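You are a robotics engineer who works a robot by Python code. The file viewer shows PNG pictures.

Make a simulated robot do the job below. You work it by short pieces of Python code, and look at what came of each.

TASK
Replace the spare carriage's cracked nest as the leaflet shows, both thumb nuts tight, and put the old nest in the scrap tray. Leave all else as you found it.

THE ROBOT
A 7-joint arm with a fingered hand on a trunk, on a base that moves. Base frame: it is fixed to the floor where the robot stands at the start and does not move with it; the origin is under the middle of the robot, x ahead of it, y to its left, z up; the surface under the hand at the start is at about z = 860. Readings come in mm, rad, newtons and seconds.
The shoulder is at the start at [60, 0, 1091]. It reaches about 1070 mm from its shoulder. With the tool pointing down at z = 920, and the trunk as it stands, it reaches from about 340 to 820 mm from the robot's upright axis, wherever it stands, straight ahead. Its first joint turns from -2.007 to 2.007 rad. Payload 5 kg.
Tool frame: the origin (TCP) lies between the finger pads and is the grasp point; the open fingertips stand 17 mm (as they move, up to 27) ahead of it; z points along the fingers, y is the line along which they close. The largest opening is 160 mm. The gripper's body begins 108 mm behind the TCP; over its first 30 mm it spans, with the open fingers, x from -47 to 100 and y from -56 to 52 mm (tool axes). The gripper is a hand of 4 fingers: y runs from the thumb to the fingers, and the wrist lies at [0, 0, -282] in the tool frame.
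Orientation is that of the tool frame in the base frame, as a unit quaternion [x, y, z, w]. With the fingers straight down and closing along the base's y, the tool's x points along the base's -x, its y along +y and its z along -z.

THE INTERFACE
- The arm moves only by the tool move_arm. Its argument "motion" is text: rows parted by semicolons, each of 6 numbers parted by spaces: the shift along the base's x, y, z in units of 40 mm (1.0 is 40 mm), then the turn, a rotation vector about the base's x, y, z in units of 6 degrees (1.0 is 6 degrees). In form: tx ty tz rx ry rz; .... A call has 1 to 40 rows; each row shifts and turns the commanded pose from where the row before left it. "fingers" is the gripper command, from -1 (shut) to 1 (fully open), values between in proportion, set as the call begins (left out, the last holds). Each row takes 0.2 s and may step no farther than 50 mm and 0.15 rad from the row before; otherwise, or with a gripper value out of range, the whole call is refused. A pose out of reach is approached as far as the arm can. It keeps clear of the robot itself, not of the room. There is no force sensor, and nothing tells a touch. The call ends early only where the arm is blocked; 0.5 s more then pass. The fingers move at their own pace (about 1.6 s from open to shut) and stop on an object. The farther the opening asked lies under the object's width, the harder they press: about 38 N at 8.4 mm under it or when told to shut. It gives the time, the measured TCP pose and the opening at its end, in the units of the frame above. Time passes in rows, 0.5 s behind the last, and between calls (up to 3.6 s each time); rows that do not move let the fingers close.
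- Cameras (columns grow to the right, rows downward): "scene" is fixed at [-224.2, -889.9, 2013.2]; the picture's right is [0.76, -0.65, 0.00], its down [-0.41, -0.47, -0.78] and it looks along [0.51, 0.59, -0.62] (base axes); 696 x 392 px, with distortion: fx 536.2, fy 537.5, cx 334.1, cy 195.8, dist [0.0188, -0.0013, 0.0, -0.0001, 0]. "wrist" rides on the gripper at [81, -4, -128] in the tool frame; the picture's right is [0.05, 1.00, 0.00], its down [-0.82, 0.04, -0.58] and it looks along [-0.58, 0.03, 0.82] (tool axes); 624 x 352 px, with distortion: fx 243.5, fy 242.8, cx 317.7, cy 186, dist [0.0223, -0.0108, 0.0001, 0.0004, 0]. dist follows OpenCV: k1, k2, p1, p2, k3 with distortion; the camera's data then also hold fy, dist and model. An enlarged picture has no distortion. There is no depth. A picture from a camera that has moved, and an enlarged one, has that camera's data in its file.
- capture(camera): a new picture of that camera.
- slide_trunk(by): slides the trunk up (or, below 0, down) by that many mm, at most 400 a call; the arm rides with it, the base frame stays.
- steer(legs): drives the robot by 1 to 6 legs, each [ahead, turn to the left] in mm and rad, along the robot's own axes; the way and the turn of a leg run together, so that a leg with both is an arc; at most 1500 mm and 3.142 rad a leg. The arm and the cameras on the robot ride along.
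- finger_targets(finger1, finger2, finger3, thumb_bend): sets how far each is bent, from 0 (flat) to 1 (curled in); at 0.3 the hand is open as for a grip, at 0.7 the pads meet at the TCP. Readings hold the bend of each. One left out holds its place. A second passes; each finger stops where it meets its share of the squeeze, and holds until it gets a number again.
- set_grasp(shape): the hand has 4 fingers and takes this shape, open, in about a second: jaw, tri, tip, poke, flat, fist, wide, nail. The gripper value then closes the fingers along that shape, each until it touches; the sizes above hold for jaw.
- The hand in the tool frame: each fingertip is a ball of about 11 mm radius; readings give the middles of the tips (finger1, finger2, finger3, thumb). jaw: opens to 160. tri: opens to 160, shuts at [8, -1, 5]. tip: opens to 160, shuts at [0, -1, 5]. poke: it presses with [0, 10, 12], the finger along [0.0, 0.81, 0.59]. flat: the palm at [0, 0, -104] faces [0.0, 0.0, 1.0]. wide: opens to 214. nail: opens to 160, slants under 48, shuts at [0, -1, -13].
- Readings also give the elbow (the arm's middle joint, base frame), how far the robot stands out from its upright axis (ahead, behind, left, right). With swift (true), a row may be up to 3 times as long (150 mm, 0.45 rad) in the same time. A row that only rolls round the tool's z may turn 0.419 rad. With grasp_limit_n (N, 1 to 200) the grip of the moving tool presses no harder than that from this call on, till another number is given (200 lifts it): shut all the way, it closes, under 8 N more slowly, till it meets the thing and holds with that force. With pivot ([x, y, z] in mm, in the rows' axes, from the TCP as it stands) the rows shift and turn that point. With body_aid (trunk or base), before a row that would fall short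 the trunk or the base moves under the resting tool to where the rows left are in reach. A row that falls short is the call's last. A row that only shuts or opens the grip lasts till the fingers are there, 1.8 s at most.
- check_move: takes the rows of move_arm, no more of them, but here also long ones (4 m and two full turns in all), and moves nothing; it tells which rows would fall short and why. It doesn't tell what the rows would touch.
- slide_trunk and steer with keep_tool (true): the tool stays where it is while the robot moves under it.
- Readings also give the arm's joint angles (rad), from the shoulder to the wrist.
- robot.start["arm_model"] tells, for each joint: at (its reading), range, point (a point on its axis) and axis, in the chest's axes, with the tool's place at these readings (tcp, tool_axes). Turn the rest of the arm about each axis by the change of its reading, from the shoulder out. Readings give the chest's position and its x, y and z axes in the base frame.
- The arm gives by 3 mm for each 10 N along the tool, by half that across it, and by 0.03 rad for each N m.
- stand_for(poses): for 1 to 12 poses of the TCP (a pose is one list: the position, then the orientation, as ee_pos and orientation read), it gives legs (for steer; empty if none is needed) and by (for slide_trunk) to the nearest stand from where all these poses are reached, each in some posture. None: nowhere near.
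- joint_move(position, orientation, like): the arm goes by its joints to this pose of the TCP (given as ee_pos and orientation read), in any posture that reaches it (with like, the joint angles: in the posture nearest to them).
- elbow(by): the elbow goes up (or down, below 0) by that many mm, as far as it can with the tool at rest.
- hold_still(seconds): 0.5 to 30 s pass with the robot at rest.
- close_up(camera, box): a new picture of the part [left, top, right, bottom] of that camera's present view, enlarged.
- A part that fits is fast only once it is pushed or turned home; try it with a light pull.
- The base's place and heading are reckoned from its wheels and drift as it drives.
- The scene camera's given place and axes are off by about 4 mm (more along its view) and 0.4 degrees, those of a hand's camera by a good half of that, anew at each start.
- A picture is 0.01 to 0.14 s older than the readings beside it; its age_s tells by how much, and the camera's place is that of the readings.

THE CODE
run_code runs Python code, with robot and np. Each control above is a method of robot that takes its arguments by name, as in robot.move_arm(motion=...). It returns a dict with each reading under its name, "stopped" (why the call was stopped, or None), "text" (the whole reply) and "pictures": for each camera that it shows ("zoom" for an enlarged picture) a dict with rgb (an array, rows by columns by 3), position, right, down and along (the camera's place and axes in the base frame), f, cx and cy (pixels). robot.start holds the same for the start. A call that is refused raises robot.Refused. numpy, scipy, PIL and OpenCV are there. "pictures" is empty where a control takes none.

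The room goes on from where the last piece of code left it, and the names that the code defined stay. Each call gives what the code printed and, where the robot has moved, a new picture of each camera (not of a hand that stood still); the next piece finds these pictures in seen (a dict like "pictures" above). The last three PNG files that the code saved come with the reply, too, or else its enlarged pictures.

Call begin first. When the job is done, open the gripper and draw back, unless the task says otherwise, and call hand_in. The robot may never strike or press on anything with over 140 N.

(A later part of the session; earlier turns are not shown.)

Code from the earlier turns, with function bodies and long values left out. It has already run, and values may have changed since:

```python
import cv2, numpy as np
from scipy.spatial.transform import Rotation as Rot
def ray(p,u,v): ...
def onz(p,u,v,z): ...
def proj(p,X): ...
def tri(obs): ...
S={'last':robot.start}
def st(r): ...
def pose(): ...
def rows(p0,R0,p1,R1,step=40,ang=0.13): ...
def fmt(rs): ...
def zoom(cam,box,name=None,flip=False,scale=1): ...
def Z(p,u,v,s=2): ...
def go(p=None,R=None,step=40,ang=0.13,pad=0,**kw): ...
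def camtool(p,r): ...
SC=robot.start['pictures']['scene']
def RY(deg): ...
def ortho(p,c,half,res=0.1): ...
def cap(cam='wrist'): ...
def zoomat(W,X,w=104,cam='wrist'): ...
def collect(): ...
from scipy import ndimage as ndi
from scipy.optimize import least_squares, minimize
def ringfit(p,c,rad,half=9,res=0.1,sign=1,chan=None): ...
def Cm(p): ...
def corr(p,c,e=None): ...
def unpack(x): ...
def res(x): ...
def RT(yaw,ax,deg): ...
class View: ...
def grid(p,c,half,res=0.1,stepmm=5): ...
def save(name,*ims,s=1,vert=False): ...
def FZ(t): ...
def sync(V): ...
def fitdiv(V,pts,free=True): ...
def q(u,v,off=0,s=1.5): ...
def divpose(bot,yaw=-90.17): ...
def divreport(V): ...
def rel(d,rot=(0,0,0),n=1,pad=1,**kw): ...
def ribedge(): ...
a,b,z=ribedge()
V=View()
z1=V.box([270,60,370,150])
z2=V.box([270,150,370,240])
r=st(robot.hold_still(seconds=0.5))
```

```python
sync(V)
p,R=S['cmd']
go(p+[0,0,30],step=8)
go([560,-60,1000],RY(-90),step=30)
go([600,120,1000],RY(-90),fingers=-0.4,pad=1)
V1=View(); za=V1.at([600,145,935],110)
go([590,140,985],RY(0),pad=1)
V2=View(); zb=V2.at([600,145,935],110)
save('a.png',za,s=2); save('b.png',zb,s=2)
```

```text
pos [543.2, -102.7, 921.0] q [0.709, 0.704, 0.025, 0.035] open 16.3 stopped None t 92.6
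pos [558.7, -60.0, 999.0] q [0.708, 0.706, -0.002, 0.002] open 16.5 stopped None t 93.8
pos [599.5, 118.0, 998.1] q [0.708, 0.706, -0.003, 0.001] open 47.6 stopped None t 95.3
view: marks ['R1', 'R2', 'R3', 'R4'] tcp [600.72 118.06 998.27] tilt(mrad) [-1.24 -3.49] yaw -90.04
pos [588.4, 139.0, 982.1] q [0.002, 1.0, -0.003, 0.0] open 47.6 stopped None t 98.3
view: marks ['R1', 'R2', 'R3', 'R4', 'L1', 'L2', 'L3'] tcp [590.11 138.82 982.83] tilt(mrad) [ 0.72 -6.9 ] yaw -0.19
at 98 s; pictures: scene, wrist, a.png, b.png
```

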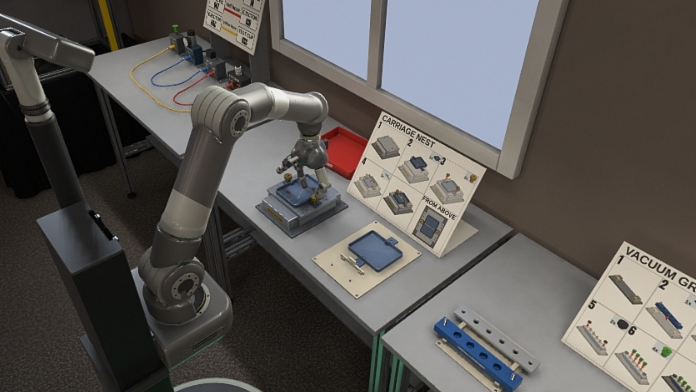

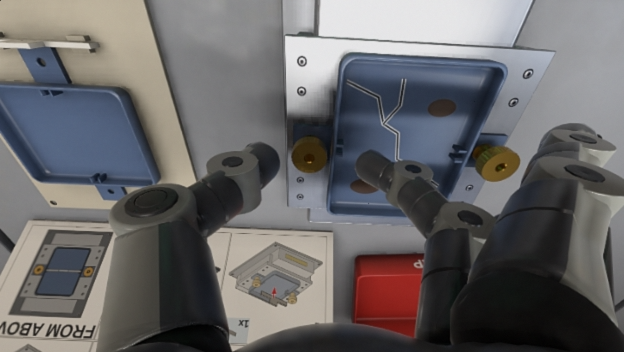

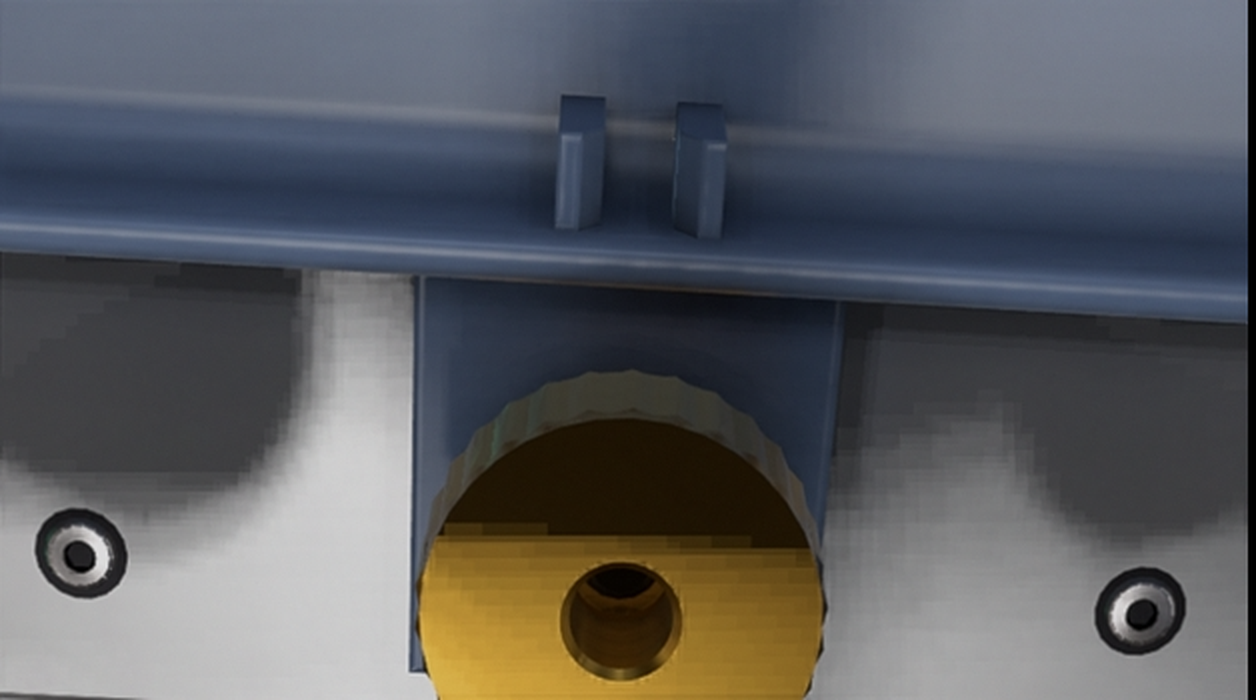

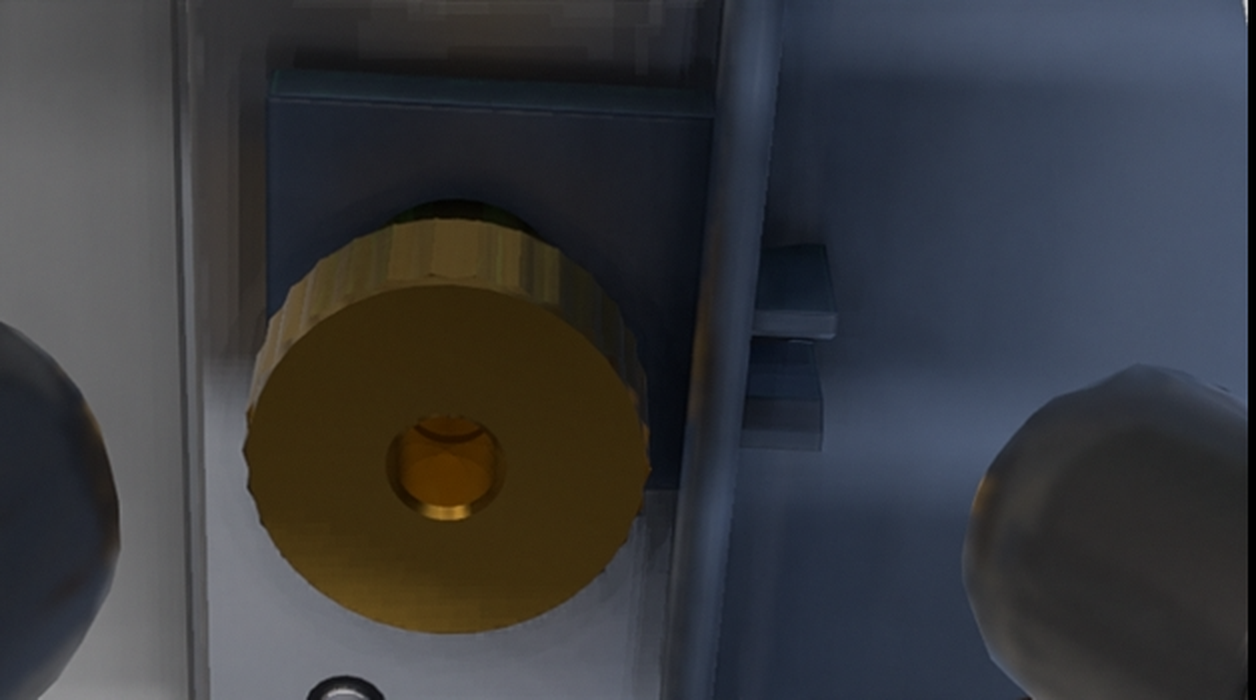

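```python
print('rib',*tri([Z(za,559,133),Z(zb,835,313)]))
print('rib2',*tri([Z(za,726,143),Z(zb,822,449)]))
print('nut',*tri([Z(za,621,621),Z(zb,446,467)]))
for z in [933,935,937,939]:
    print(z,'outer edge a',onz(*Z(za,620,287),z)[1],'outer b',onz(*Z(zb,689,370),z)[1],'inner b',onz(*Z(zb,748,370),z)[1])
for z in [939,941,943]: print('head bottom',z,onz(*Z(zb,460,218),z), onz(*Z(za,630,371),z))
print('ear',*tri([Z(za,418,670),Z(zb,270,97)]))
```

```text
rib [594.94 158.71 936.6 ] [0.01, 0.01]
rib2 [605.53 158.83 936.87] [0.14, 0.14]
nut [600.3  132.42 951.33] [0.01, 0.01]
933 outer edge a 148.6225122541167 outer b 149.2587231822686 inner b 153.4800549662962
935 outer edge a 149.1190108141713 outer b 149.09986686002273 inner b 153.27367121307955
937 outer edge a 149.61550937422592 outer b 148.9410105377769 inner b 153.06728745986288
939 outer edge a 150.11200793428054 outer b 148.78215421553102 inner b 152.8609037066462
head bottom 939 [588.18 132.57 939.  ] [600.25 144.85 939.  ]
head bottom 941 [587.29 132.6  941.  ] [600.21 145.4  941.  ]
head bottom 943 [586.41 132.63 943.  ] [600.17 145.95 943.  ]
ear [585.77 118.61 925.77] [0.18, 0.18]
at 98 s; pictures: none, as the robot has not moved
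```

```python
NR=np.array([600.32,132.42]); NL=np.array([600.72,276.42])
def settle(p,R,tol=0.4,n=3,quiet=True,**kw):
    for i in range(n):
        V=View(quiet=quiet); sync(V)
        e=np.array(p)-V.p
        if np.abs(e).max()<tol and (R*Rot.from_matrix(V.R).inv()).magnitude()<0.012: break
        go(p,R,step=8,pad=2,**kw)
    else:
        V=View(quiet=quiet); sync(V)
    print('settled',V.p,'err',V.p-np.array(p),'tilt',V.R[:2,2]*1e3)
    S['cmd']=(np.array(p,float),R)
    return V
sync(V2)
go([*NR,975],RY(-108),fingers=-0.45,pad=1)
V=settle([*NR,975],RY(-108))
go([*NR,952],step=6,pad=1)
V=settle([*NR,952],RY(-108))
z0=V.box([250,110,390,220])
r=st(robot.move_arm(motion='0 0 0 0 0 0',fingers=-1,grasp_limit_n=35))
r=st(robot.hold_still(seconds=0.6)); print(r['fingertips'],r['bend'])
V=View()
save('a.png',z0,V.box([250,110,390,220]),s=1.5)
save('b.png',zoom('scene',[290,175,345,215]),s=2)
```

```text
pos [600.6, 132.9, 976.5] q [0.81, 0.587, 0.0, -0.001] open 42.8 stopped None t 101.7
pos [597.9, 132.9, 973.8] q [0.808, 0.589, -0.001, 0.0] open 42.8 stopped None t 102.3
pos [598.0, 132.9, 973.8] q [0.81, 0.586, 0.0, 0.0] open 42.8 stopped None t 103.0
settled [600.01 132.59 974.74] err [-0.31  0.17 -0.26] tilt [-0.19  0.26]
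pos [598.6, 132.2, 957.8] q [0.811, 0.586, 0.0, -0.002] open 43.9 stopped None t 104.2
pos [598.1, 134.1, 955.3] q [0.81, 0.587, -0.002, -0.008] open 44.6 stopped None t 104.9
pos [599.5, 134.0, 956.4] q [0.807, 0.591, -0.001, -0.006] open 44.6 stopped None t 105.6
pos [599.7, 133.7, 956.8] q [0.809, 0.588, -0.001, -0.005] open 44.4 stopped None t 106.3
settled [600.31 132.45 956.88] err [-0.01  0.03  4.88] tilt [-7.18  8.7 ]
pos [601.5, 130.8, 939.3] q [0.809, 0.587, 0.006, 0.016] open 29.0 stopped None t 108.0
pos [601.6, 130.8, 939.3] q [0.809, 0.588, 0.007, 0.018] open 29.0 stopped None t 108.6
[[30.0, 102.6, 1.1], [-0.5, 14.0, 1.6], [-30.3, 102.9, 1.2], [-0.3, -22.3, 1.1]] [0.2, 0.7, 0.2, 0.62]
view: marks ['R3', 'R4', 'c2'] tcp [602.99 131.05 939.89] tilt(mrad) [ 30.71 -19.54] yaw -107.93
at 109 s; pictures: scene, wrist, a.png, b.png
```

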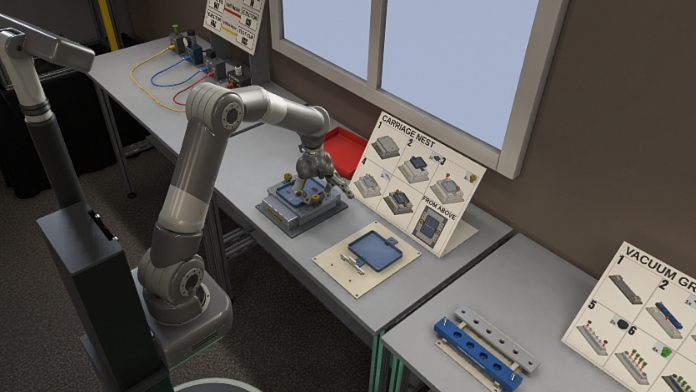

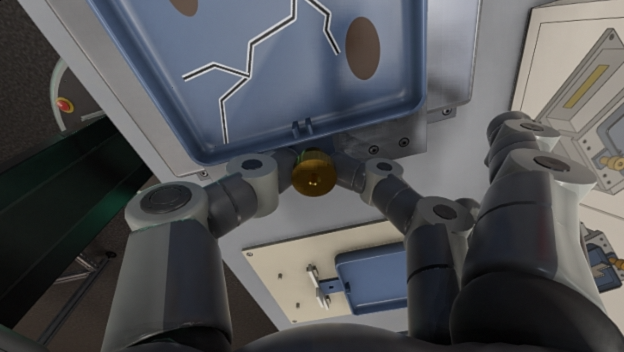

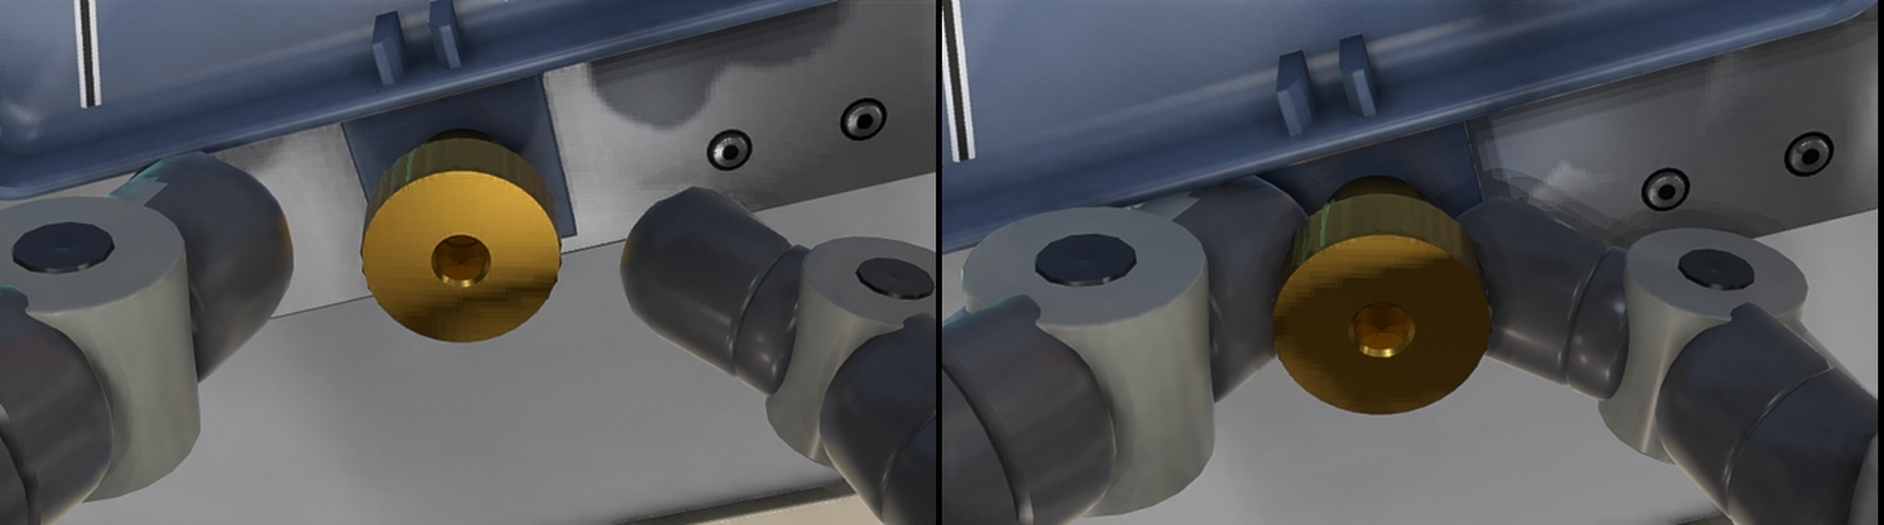

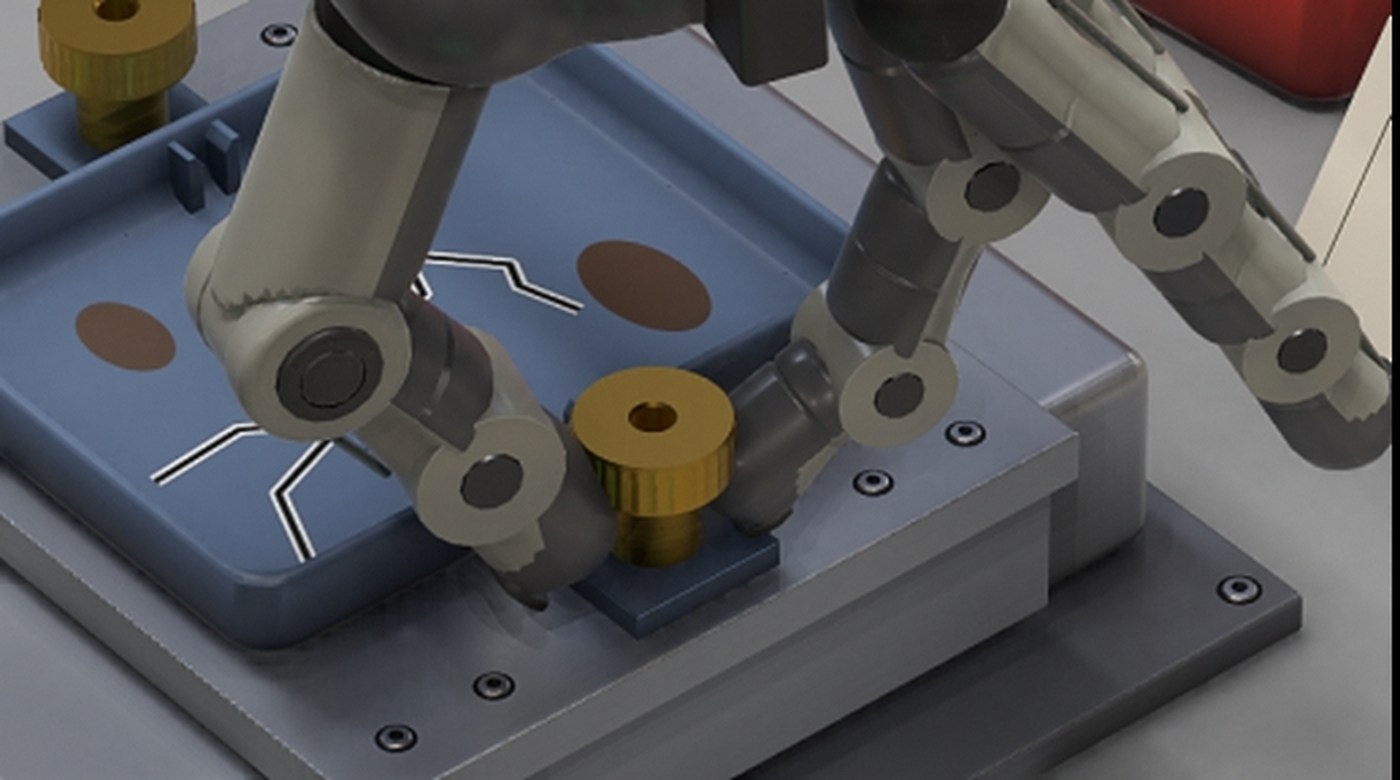

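```python
r=rel([0,0,0],(0,0,16),n=4,pad=3,fingers=-0.55)
print(r['fingertips'])
r=rel([0,0,0],n=1,pad=0,fingers=-0.45)
r=rel([0,0,36],n=6,pad=2)
V=View(); sync(V)
go([*NR,975],RY(-90),pad=2)
V=View()
save('a.png',V.box([250,90,390,200]),s=1.5)
```

```text
pos [602.4, 132.5, 938.0] q [0.721, 0.692, 0.005, 0.019] open 34.0 stopped None t 110.2
[[30.1, 103.9, 0.5], [0.1, 18.1, 3.1], [-30.6, 103.4, 1.6], [-0.2, -25.7, 1.0]]
pos [602.5, 133.2, 940.8] q [0.722, 0.692, 0.003, 0.015] open 49.5 stopped None t 111.1
pos [601.2, 132.5, 973.4] q [0.721, 0.693, 0.005, 0.018] open 43.8 stopped None t 112.9
view: marks ['R1', 'R3', 'R4'] tcp [602.03 131.86 973.71] tilt(mrad) [ 31.21 -18.74] yaw -92.30
pos [598.3, 133.0, 975.7] q [0.708, 0.706, 0.003, -0.001] open 43.8 stopped None t 113.6
view: marks ['R1', 'R4'] tcp [600.04 132.92 975.1 ] tilt(mrad) [2.1  5.33] yaw -90.12
at 114 s; pictures: scene, wrist, a.png
```

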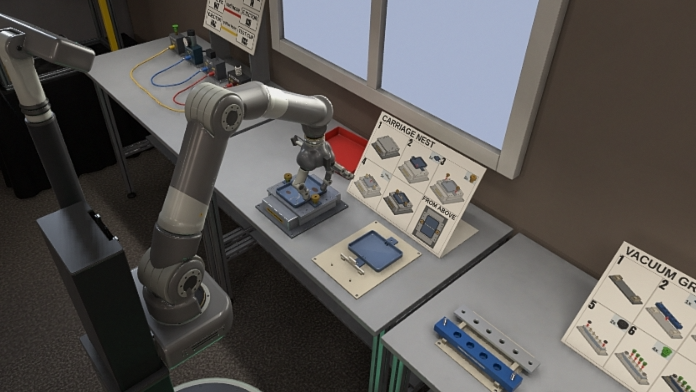

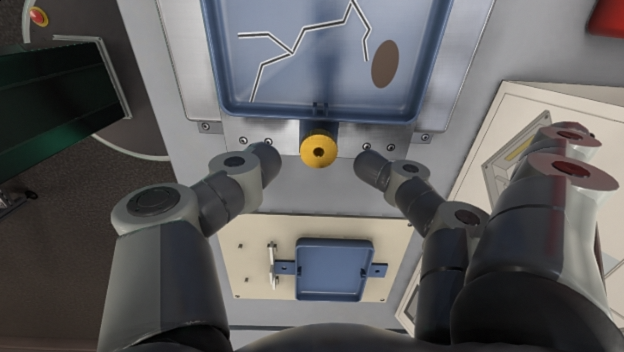

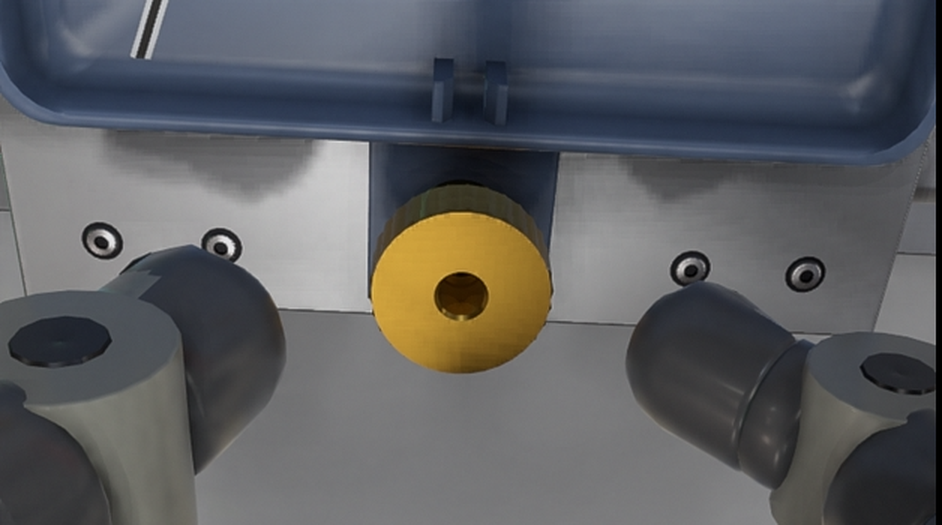

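```python
pc=np.array([570,100,1060.])
d=pc-SC['position']; d/=np.linalg.norm(d)
zt=np.array([0,0,-1.])-d*(-d[2]); zt/=np.linalg.norm(zt)
xt=d; yt=np.cross(zt,xt)
Rs=Rot.from_matrix(np.c_[xt,yt,zt]); print(Rs.as_matrix(), np.degrees(np.arctan2(-yt[0],yt[1])))
go([590,120,1040],RY(-110))
r=go(pc,Rs,fingers=-0.66,pad=3); print(r['fingertips'])
u,v=proj(SC,pc)
zs=zoom('scene',[u-40,v-35,u+40,v+15]); 
im=zs['rgb'].copy(); im=cv2.resize(im,None,fx=2,fy=2,interpolation=cv2.INTER_CUBIC)
save('a.png',im); ZS=zs; rS=r
print(zs['f'],np.linalg.norm(pc-SC['position']),proj(zs,r['ee_pos'])*2)
```

```text
[[ 0.5   0.78 -0.38]
 [ 0.62 -0.63 -0.47]
 [-0.6  -0.   -0.8 ]] -128.74018572698304
pos [589.9, 120.0, 1039.4] q [0.819, 0.574, 0.001, 0.001] open 43.8 stopped None t 114.7
pos [568.4, 101.1, 1058.9] q [0.857, 0.41, -0.282, 0.136] open 26.6 stopped None t 116.6
[[29.6, 125.2, -15.0], [-0.1, 24.1, 6.3], [-30.3, 124.1, -15.3], [-0.1, -26.2, 4.8]]
4191.6 1587.2132465425054 [698.99 552.66]
at 117 s; pictures: scene, wrist, a.png
```

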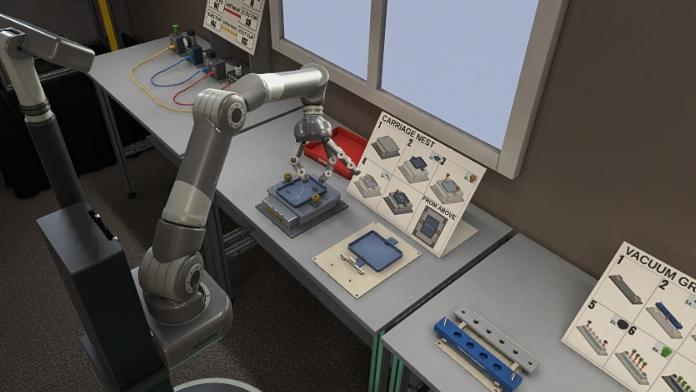

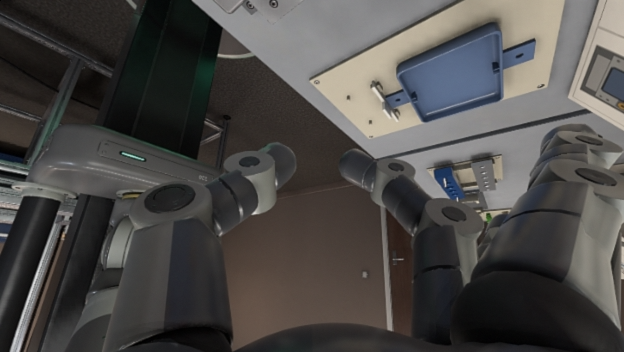

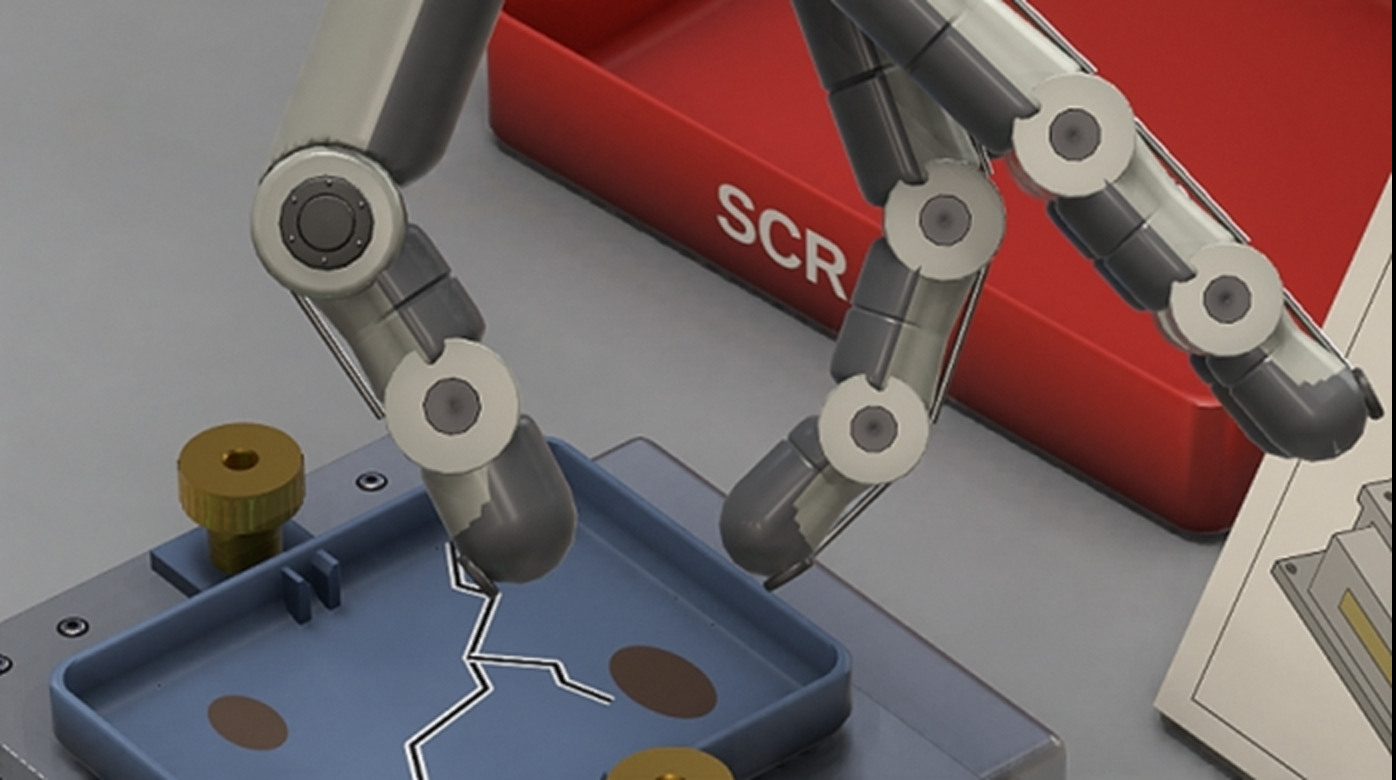

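```python
def hover(p,R,tol=0.45,n=3,**kw):
    # free air only
    go(p,R,pad=2,**kw)
    for i in range(n+1):
        V=View(quiet=True); e=V.p-np.array(p)
        if (np.abs(e).max()<tol and (R*Rot.from_matrix(V.R).inv()).magnitude()<0.012) or i==n: break
        assert np.abs(e).max()<5,e
        sync(V); go(p,R,step=8,pad=2)
    print('hover',V.p,'err',e,'tilt',V.R[:2,2]*1e3); S['cmd']=(np.array(p,float),R)
    return V
def grip(f=-1,lim=35,wait=0.6):
    r=robot.move_arm(motion='0 0 0 0 0 0',fingers=f,grasp_limit_n=lim)
    r=st(robot.hold_still(seconds=wait)); print('  tips',r['fingertips']); return r
go([*NR,1020],RY(-100),fingers=-0.55)
V=hover([*NR,976],RY(-100))
go([*NR,953],step=6,pad=1)
V=View()
grip()
V=View(); z0=V.box([250,110,390,220])
rel([0,0,0],(0,0,28),n=6,pad=1)
V=View(); z1=V.box([250,110,390,220]); print(S['last']['fingertips'])
save('a.png',z0,z1,s=1.5)
save('b.png',zoom('scene',[290,175,345,215]),s=2)
```

```text
pos [598.7, 132.7, 1019.7] q [0.766, 0.643, 0.001, 0.0] open 36.0 stopped None t 118.4
pos [598.1, 132.6, 976.3] q [0.767, 0.642, 0.002, 0.0] open 36.0 stopped None t 119.3
pos [598.7, 132.7, 976.0] q [0.767, 0.642, 0.002, 0.0] open 36.0 stopped None t 119.9
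pos [598.9, 132.6, 975.8] q [0.767, 0.642, -0.003, 0.002] open 36.0 stopped None t 120.6
pos [598.6, 132.7, 977.2] q [0.767, 0.642, -0.003, 0.002] open 36.0 stopped None t 121.3
hover [599.7  132.76 976.67] err [-0.62  0.34  0.67] tilt [-1.77 -4.82]
pos [598.9, 132.9, 952.1] q [0.767, 0.642, -0.003, 0.001] open 36.0 stopped None t 122.5
view: marks ['R4', 'c2'] tcp [599.96 132.85 951.94] tilt(mrad) [-2.93 -6.48] yaw -100.05
pos [598.9, 132.9, 951.1] q [0.767, 0.641, -0.004, 0.002] open 21.4 stopped None t 125.0
  tips [[30.2, 97.7, 4.2], [-0.1, 21.2, 5.2], [-30.1, 99.4, 3.3], [0.4, -21.1, 2.8]]
view: marks ['R3', 'R4', 'c2'] tcp [599.39 132.91 951.66] tilt(mrad) [-2.41 -5.13] yaw -100.11
pos [598.0, 132.1, 951.1] q [0.589, 0.808, 0.001, 0.0] open 21.4 stopped None t 126.5
view: marks ['R1', 'R2', 'c4'] tcp [599.23 132.23 951.62] tilt(mrad) [0.49 4.23] yaw -71.95
[[29.9, 95.2, 4.8], [-0.1, 21.2, 5.2], [-30.6, 93.5, 4.8], [0.4, -21.1, 2.8]]
at 127 s; pictures: scene, wrist, a.png, b.png
```

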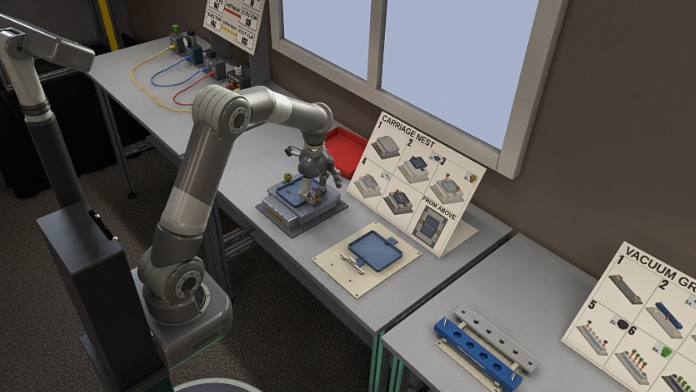

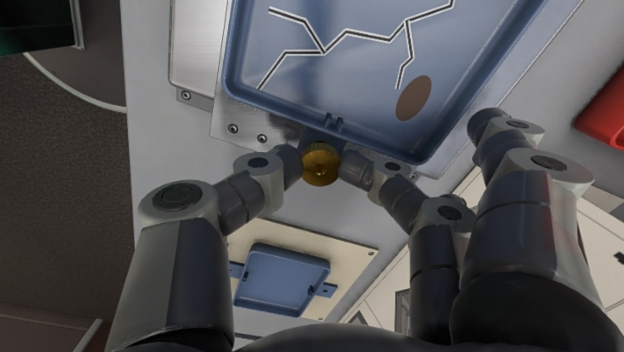

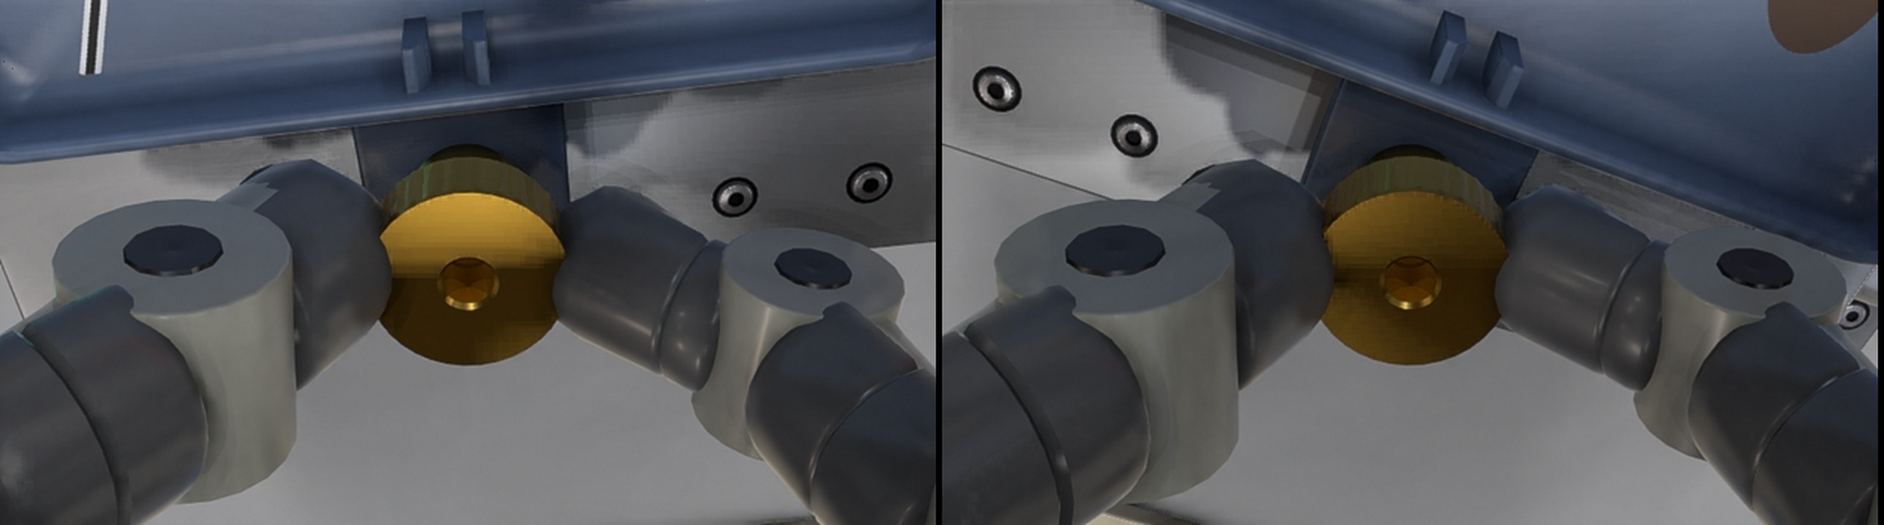

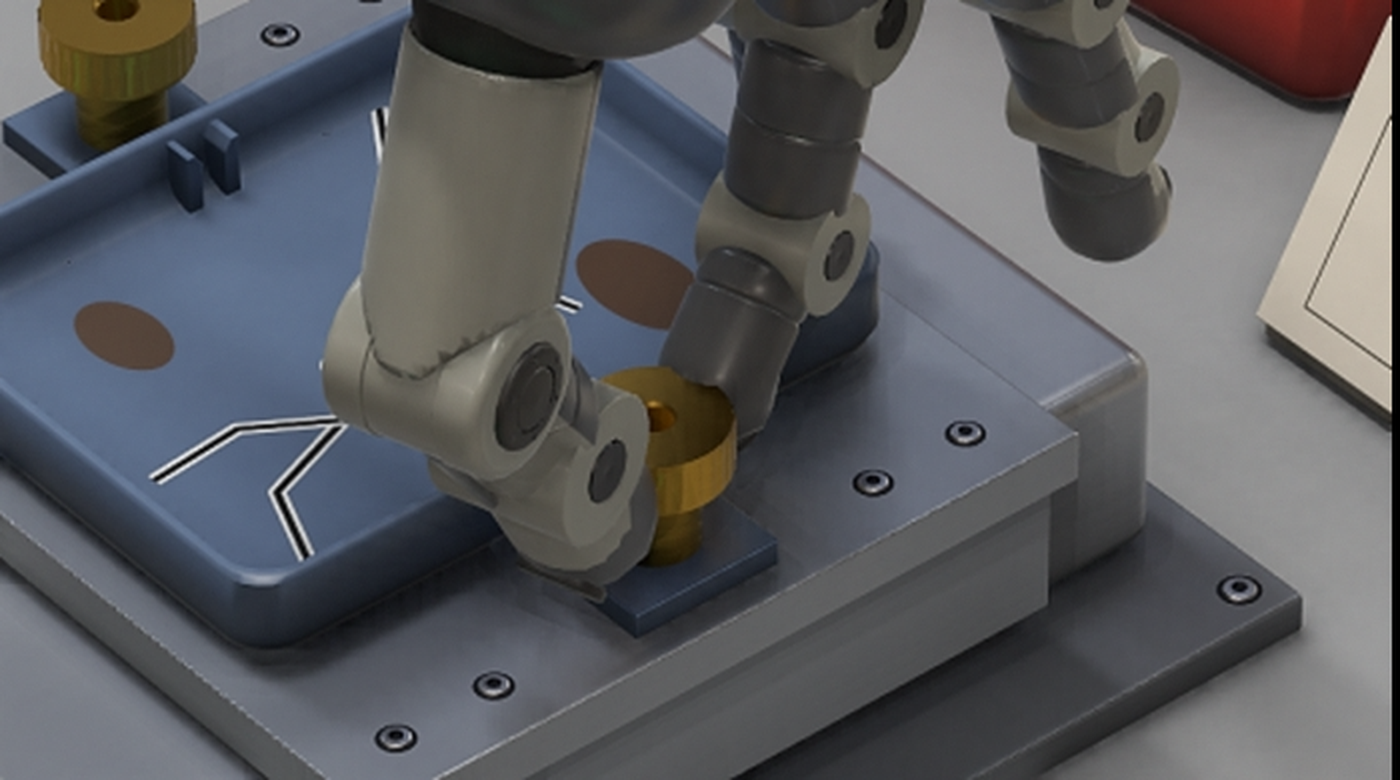

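```python
r=st(robot.finger_targets(finger1=0.02,finger3=0.02)); print(r['fingertips'],r['bend'],r['shape'])
r=st(robot.hold_still(seconds=2)); print(r['fingertips'],r['bend'])
r=rel([0,0,0],n=1,pad=2); print(r['fingertips'],r['bend'])
```

```text
pos [598.0, 132.1, 951.1] q [0.589, 0.808, 0.001, 0.0] open 132.9 stopped None t 128.0
[[29.9, 123.0, -14.3], [-0.1, 21.2, 5.2], [-30.1, 123.9, -14.0], [0.4, -21.1, 2.8]] [0.03, 0.65, 0.02, 0.65] fingers
pos [598.0, 132.1, 951.1] q [0.589, 0.808, 0.001, 0.0] open 133.5 stopped None t 130.1
[[30.7, 124.2, -14.4], [-0.1, 21.2, 5.2], [-30.1, 123.9, -14.0], [0.4, -21.1, 2.8]] [0.03, 0.65, 0.02, 0.65]
pos [598.0, 132.1, 951.1] q [0.589, 0.808, 0.001, 0.0] open 133.5 stopped None t 130.7
[[30.7, 124.2, -14.4], [-0.1, 21.2, 5.2], [-30.1, 123.9, -14.0], [0.4, -21.1, 2.8]] [0.03, 0.65, 0.02, 0.65]
at 131 s; pictures: scene, wrist
```

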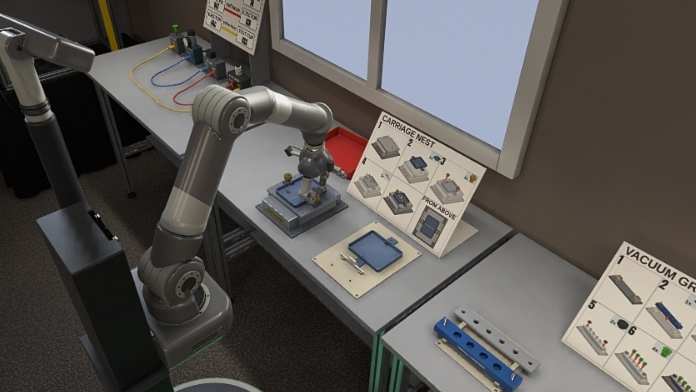

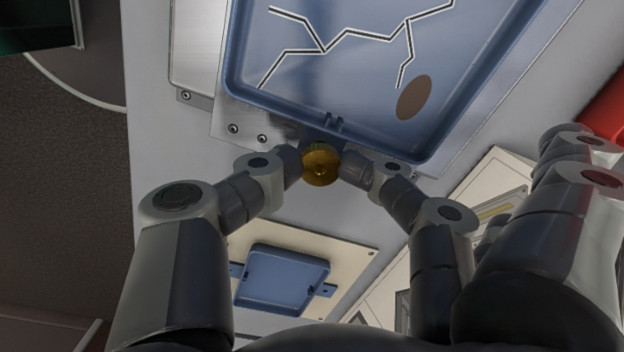

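```python
r=st(robot.move_arm(motion='0 0 0 0 0 0',fingers=-0.57)); print(r['shape'],r['fingertips'])
rel([0,0,22],n=4,pad=1)
def yel(im): return (im[...,0]-im[...,2])/(im.sum(-1)+15)
def nutfit(V,c,r0=13.05,arc=55,z=None):
    # far-side outline of the head's top face -> centre on the plane z=c[2]
    z=z or V.at(c,90); im,xs,ys=ortho(z,c,20,0.1); g=ndi.gaussian_filter(yel(im.astype(np.float32)),1.2)
    a=np.array(c[:2])-z['position'][:2]; a0=np.arctan2(a[1],a[0]); pts=[]
    for t in a0+np.radians(np.arange(-arc,arc+1,2.5)):
        rr=np.arange(6,19.5,0.05); pr=ndi.map_coordinates(g,[200-rr*10*np.cos(t),200-rr*10*np.sin(t)],order=1)
        dg=np.gradient(pr); k=dg.argmin()
        if dg[k]<-0.008: pts.append([c[0]+rr[k]*np.cos(t),c[1]+rr[k]*np.sin(t)])
    pts=np.array(pts)
    s=least_squares(lambda q:np.hypot(*(pts-q).T)-r0,c[:2],loss='cauchy',f_scale=0.15)
    return s.x,z,im,np.median(np.abs(s.fun))
def nutz(V,ax,z0,quiet=False):
    z=None
    for i in range(3):
        c,z,im,rs=nutfit(V,[ax[0],ax[1],z0],z=z); o=z['position']; a=c-o[:2]; u=a/np.linalg.norm(a)
        t=((np.array(ax)-o[:2])@u)/np.linalg.norm(a); side=np.cross(u,c-np.array(ax))
        z0=o[2]+t*(z0-o[2])
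    if not quiet: print('nut top z %.2f  side %.2f  rs %.2f'%(z0,side,rs))
    return z0,im
V=View(); zt,im=nutz(V,NR,951.3); save('a.png',im)
```

```text
pos [597.8, 131.6, 951.5] q [0.589, 0.808, 0.0, 0.0] open 35.0 stopped None t 134.1
tip [[30.2, 125.6, -14.9], [-0.4, 26.9, 5.9], [-30.2, 124.6, -14.6], [0.7, -30.6, 4.0]]
pos [598.4, 131.4, 973.3] q [0.589, 0.808, 0.001, 0.0] open 35.0 stopped None t 135.3
view: marks ['R1', 'R2', 'c4'] tcp [599.47 132.22 975.24] tilt(mrad) [-0.6   3.29] yaw -72.01
nut top z 951.53  side 0.06  rs 0.02
at 135 s; pictures: scene, wrist, a.png
```

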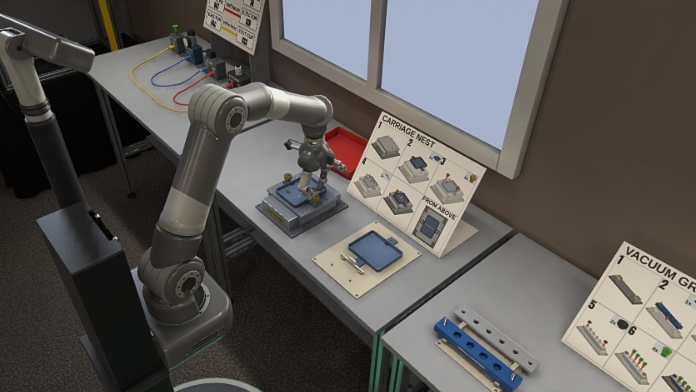

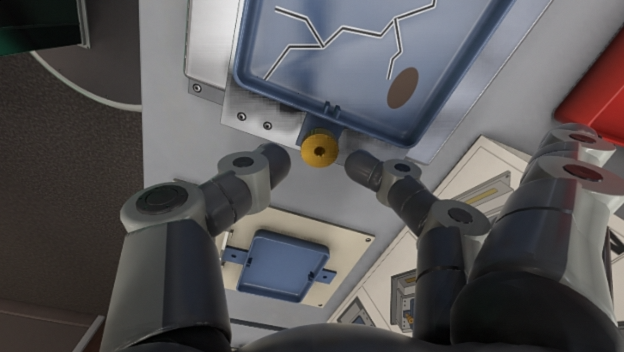

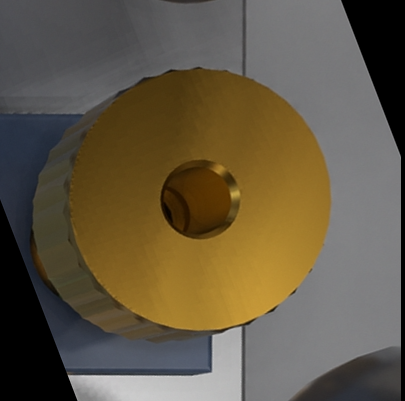

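```python
def spin(deg,dz=0,ang=7.8,pad=1,**kw):
    n=int(np.ceil(abs(deg)/ang)); out=None
    while n>0:
        m=min(n,38); f=m/n
        out=rel([0,0,dz*f],(0,0,deg*f),n=m,pad=pad if m==n else 0,**kw); deg*=1-f; dz*=1-f; n-=m
        if out['stopped']: break
    return out
def spare(): 
    r=robot.finger_targets(finger1=0.02,finger3=0.02); S['last']=r; return r
sync(V)
go([*NR,976],RY(-72))
r=spin(-188); print(r['joint angles'])
V=hover([*NR,972],RY(-260))
go([*NR,957],step=6,pad=1)
V=View(); nutz(V,NR,951.5)
grip(lim=20); spare()
V=View(); nutz(V,NR,951.5); z0=V.box([250,110,390,220])
r=spin(180,0.5); print(r['fingertips'],r['joint angles'])
V=View(); nutz(V,NR,952); z1=V.box([250,110,390,220])
save('a.png',z0,z1,s=1.5)
save('b.png',zoom('scene',[290,175,345,215]),s=2)
```

```text
pos [599.0, 132.2, 976.0] q [0.588, 0.809, -0.004, -0.002] open 35.0 stopped None t 136.0
pos [599.5, 132.7, 976.1] q [0.767, -0.642, -0.002, -0.003] open 35.0 stopped None t 141.4
[-0.674, 0.487, -0.567, 1.681, -0.042, 1.243, 2.63]
pos [597.9, 132.1, 971.1] q [0.768, -0.641, -0.002, -0.003] open 35.0 stopped None t 142.1
pos [600.6, 133.7, 970.2] q [0.764, -0.645, 0.001, 0.001] open 35.0 stopped None t 142.8
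pos [600.4, 135.2, 971.3] q [0.768, -0.64, -0.002, 0.001] open 35.0 stopped None t 143.5
pos [600.5, 135.4, 971.2] q [0.765, -0.644, -0.002, -0.003] open 35.0 stopped None t 144.2
hover [600.29 132.85 972.26] err [-0.03  0.43  0.26] tilt [1.42 5.9 ]
pos [600.0, 133.8, 957.3] q [0.765, -0.644, -0.002, -0.003] open 35.0 stopped None t 145.2
view: marks ['R1', 'R2', 'R3', 'R4'] tcp [600.26 132.42 957.38] tilt(mrad) [1.71 7.42] yaw 99.82
nut top z 951.45  side 0.13  rs 0.05
pos [599.9, 133.9, 957.0] q [0.765, -0.644, -0.002, -0.004] open 22.0 stopped None t 147.3
  tips [[30.4, 97.8, 3.5], [0.3, 20.2, 6.4], [-29.4, 97.4, 2.3], [-0.1, -22.6, 4.3]]
view: marks ['R1', 'R2', 'R3', 'R4'] tcp [600.13 132.49 957.  ] tilt(mrad) [2.35 7.37] yaw 99.87
nut top z 951.49  side 0.12  rs 0.05
pos [600.4, 133.6, 957.9] q [0.642, 0.766, -0.003, 0.001] open 135.7 stopped None t 153.5
[[30.1, 124.5, -13.7], [0.1, 18.9, 5.5], [-30.5, 123.7, -14.5], [-0.3, -23.4, 3.2]] [-0.175, 0.457, 0.089, 1.691, -0.374, 1.171, -0.211]
view: marks ['R1', 'R2', 'c4'] tcp [601.24 132.86 957.63] tilt(mrad) [-1.44 -5.91] yaw -79.98
nut top z 951.68  side -0.02  rs 0.01
at 153 s; pictures: scene, wrist, a.png, b.png
```

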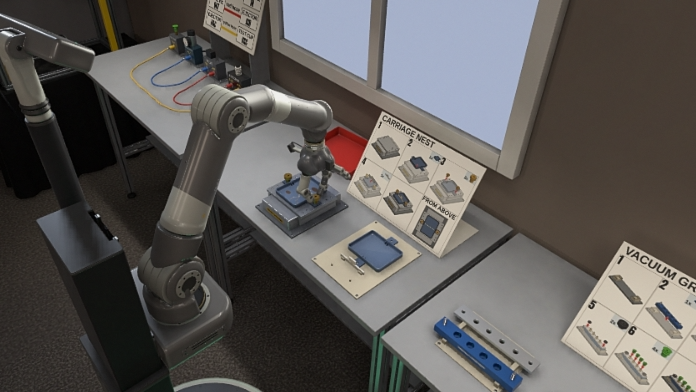

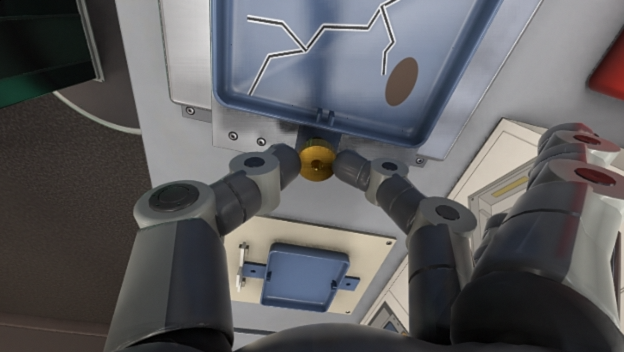

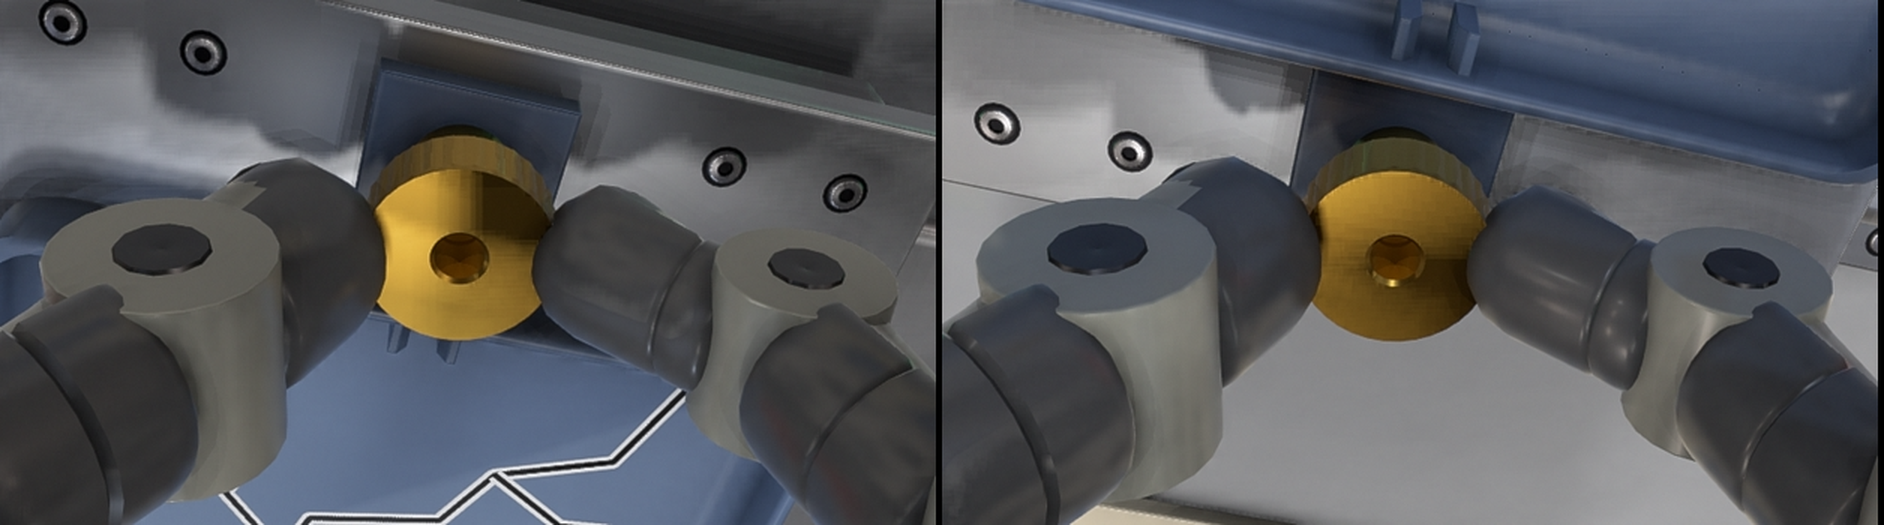

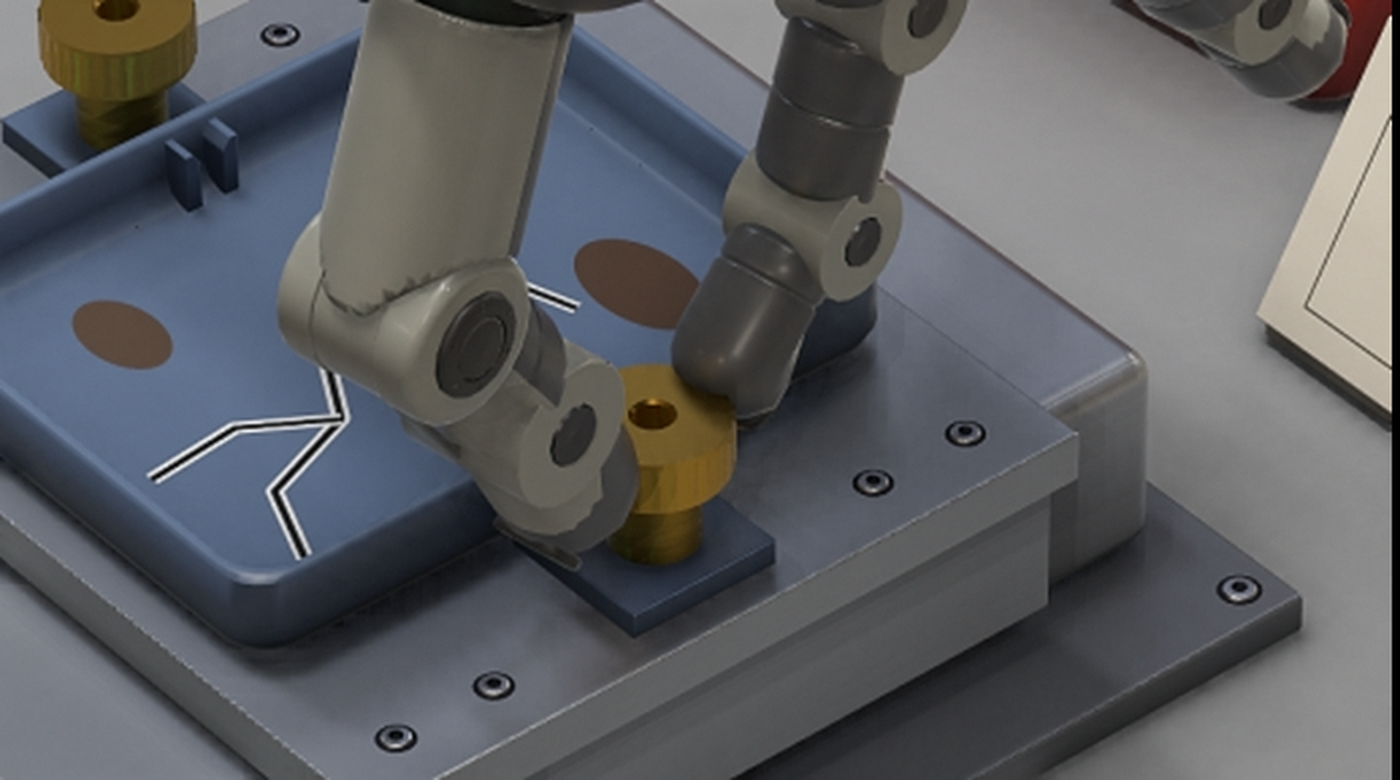

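```python
r=spin(130,0.4); print(r['fingertips'],r['joint angles'])
V=View(); nutz(V,NR,952); z1=V.box([250,110,390,220])
r=st(robot.move_arm(motion='0 0 0 0 0 0',fingers=-0.57))
rel([0,0,14],n=3,pad=1)
V=View(); nutz(V,NR,952)
r=spin(-130)
V=View(); nutz(V,NR,952)
save('a.png',z1,V.box([250,110,390,220]),s=1.5)
save('b.png',zoom('scene',[290,175,345,215]),s=2)
```

```text
pos [598.1, 134.8, 957.3] q [-0.421, 0.907, -0.001, 0.003] open 135.8 stopped None t 157.2
[[30.1, 124.5, -13.7], [0.1, 18.9, 5.5], [-30.5, 123.7, -14.5], [-0.3, -23.4, 3.2]] [0.155, 0.497, 0.52, 1.703, -0.613, 1.185, -2.3]
view: marks ['R1', 'R2', 'L3', 'L4', 'c4'] tcp [599.35 133.08 957.95] tilt(mrad) [ 5.35 -3.03] yaw 49.73
nut top z 952.42  side -0.14  rs 0.03
pos [600.9, 132.4, 959.1] q [-0.419, 0.908, -0.002, 0.003] open 35.9 stopped None t 158.5
pos [599.1, 132.4, 970.5] q [-0.419, 0.908, -0.002, 0.003] open 33.6 stopped None t 159.5
view: marks ['R1', 'R2', 'L3', 'L4', 'c4'] tcp [600.2  132.76 971.18] tilt(mrad) [ 6.12 -2.48] yaw 49.58
nut top z 952.42  side -0.11  rs 0.04
pos [599.6, 133.9, 972.6] q [0.646, 0.764, -0.003, 0.001] open 33.1 stopped None t 163.4
view: marks ['R1', 'R2', 'c4'] tcp [600.35 132.62 971.98] tilt(mrad) [-3.68 -1.85] yaw -80.45
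nut top z 952.47  side 0.14  rs 0.02
at 163 s; pictures: scene, wrist, a.png, b.png
```

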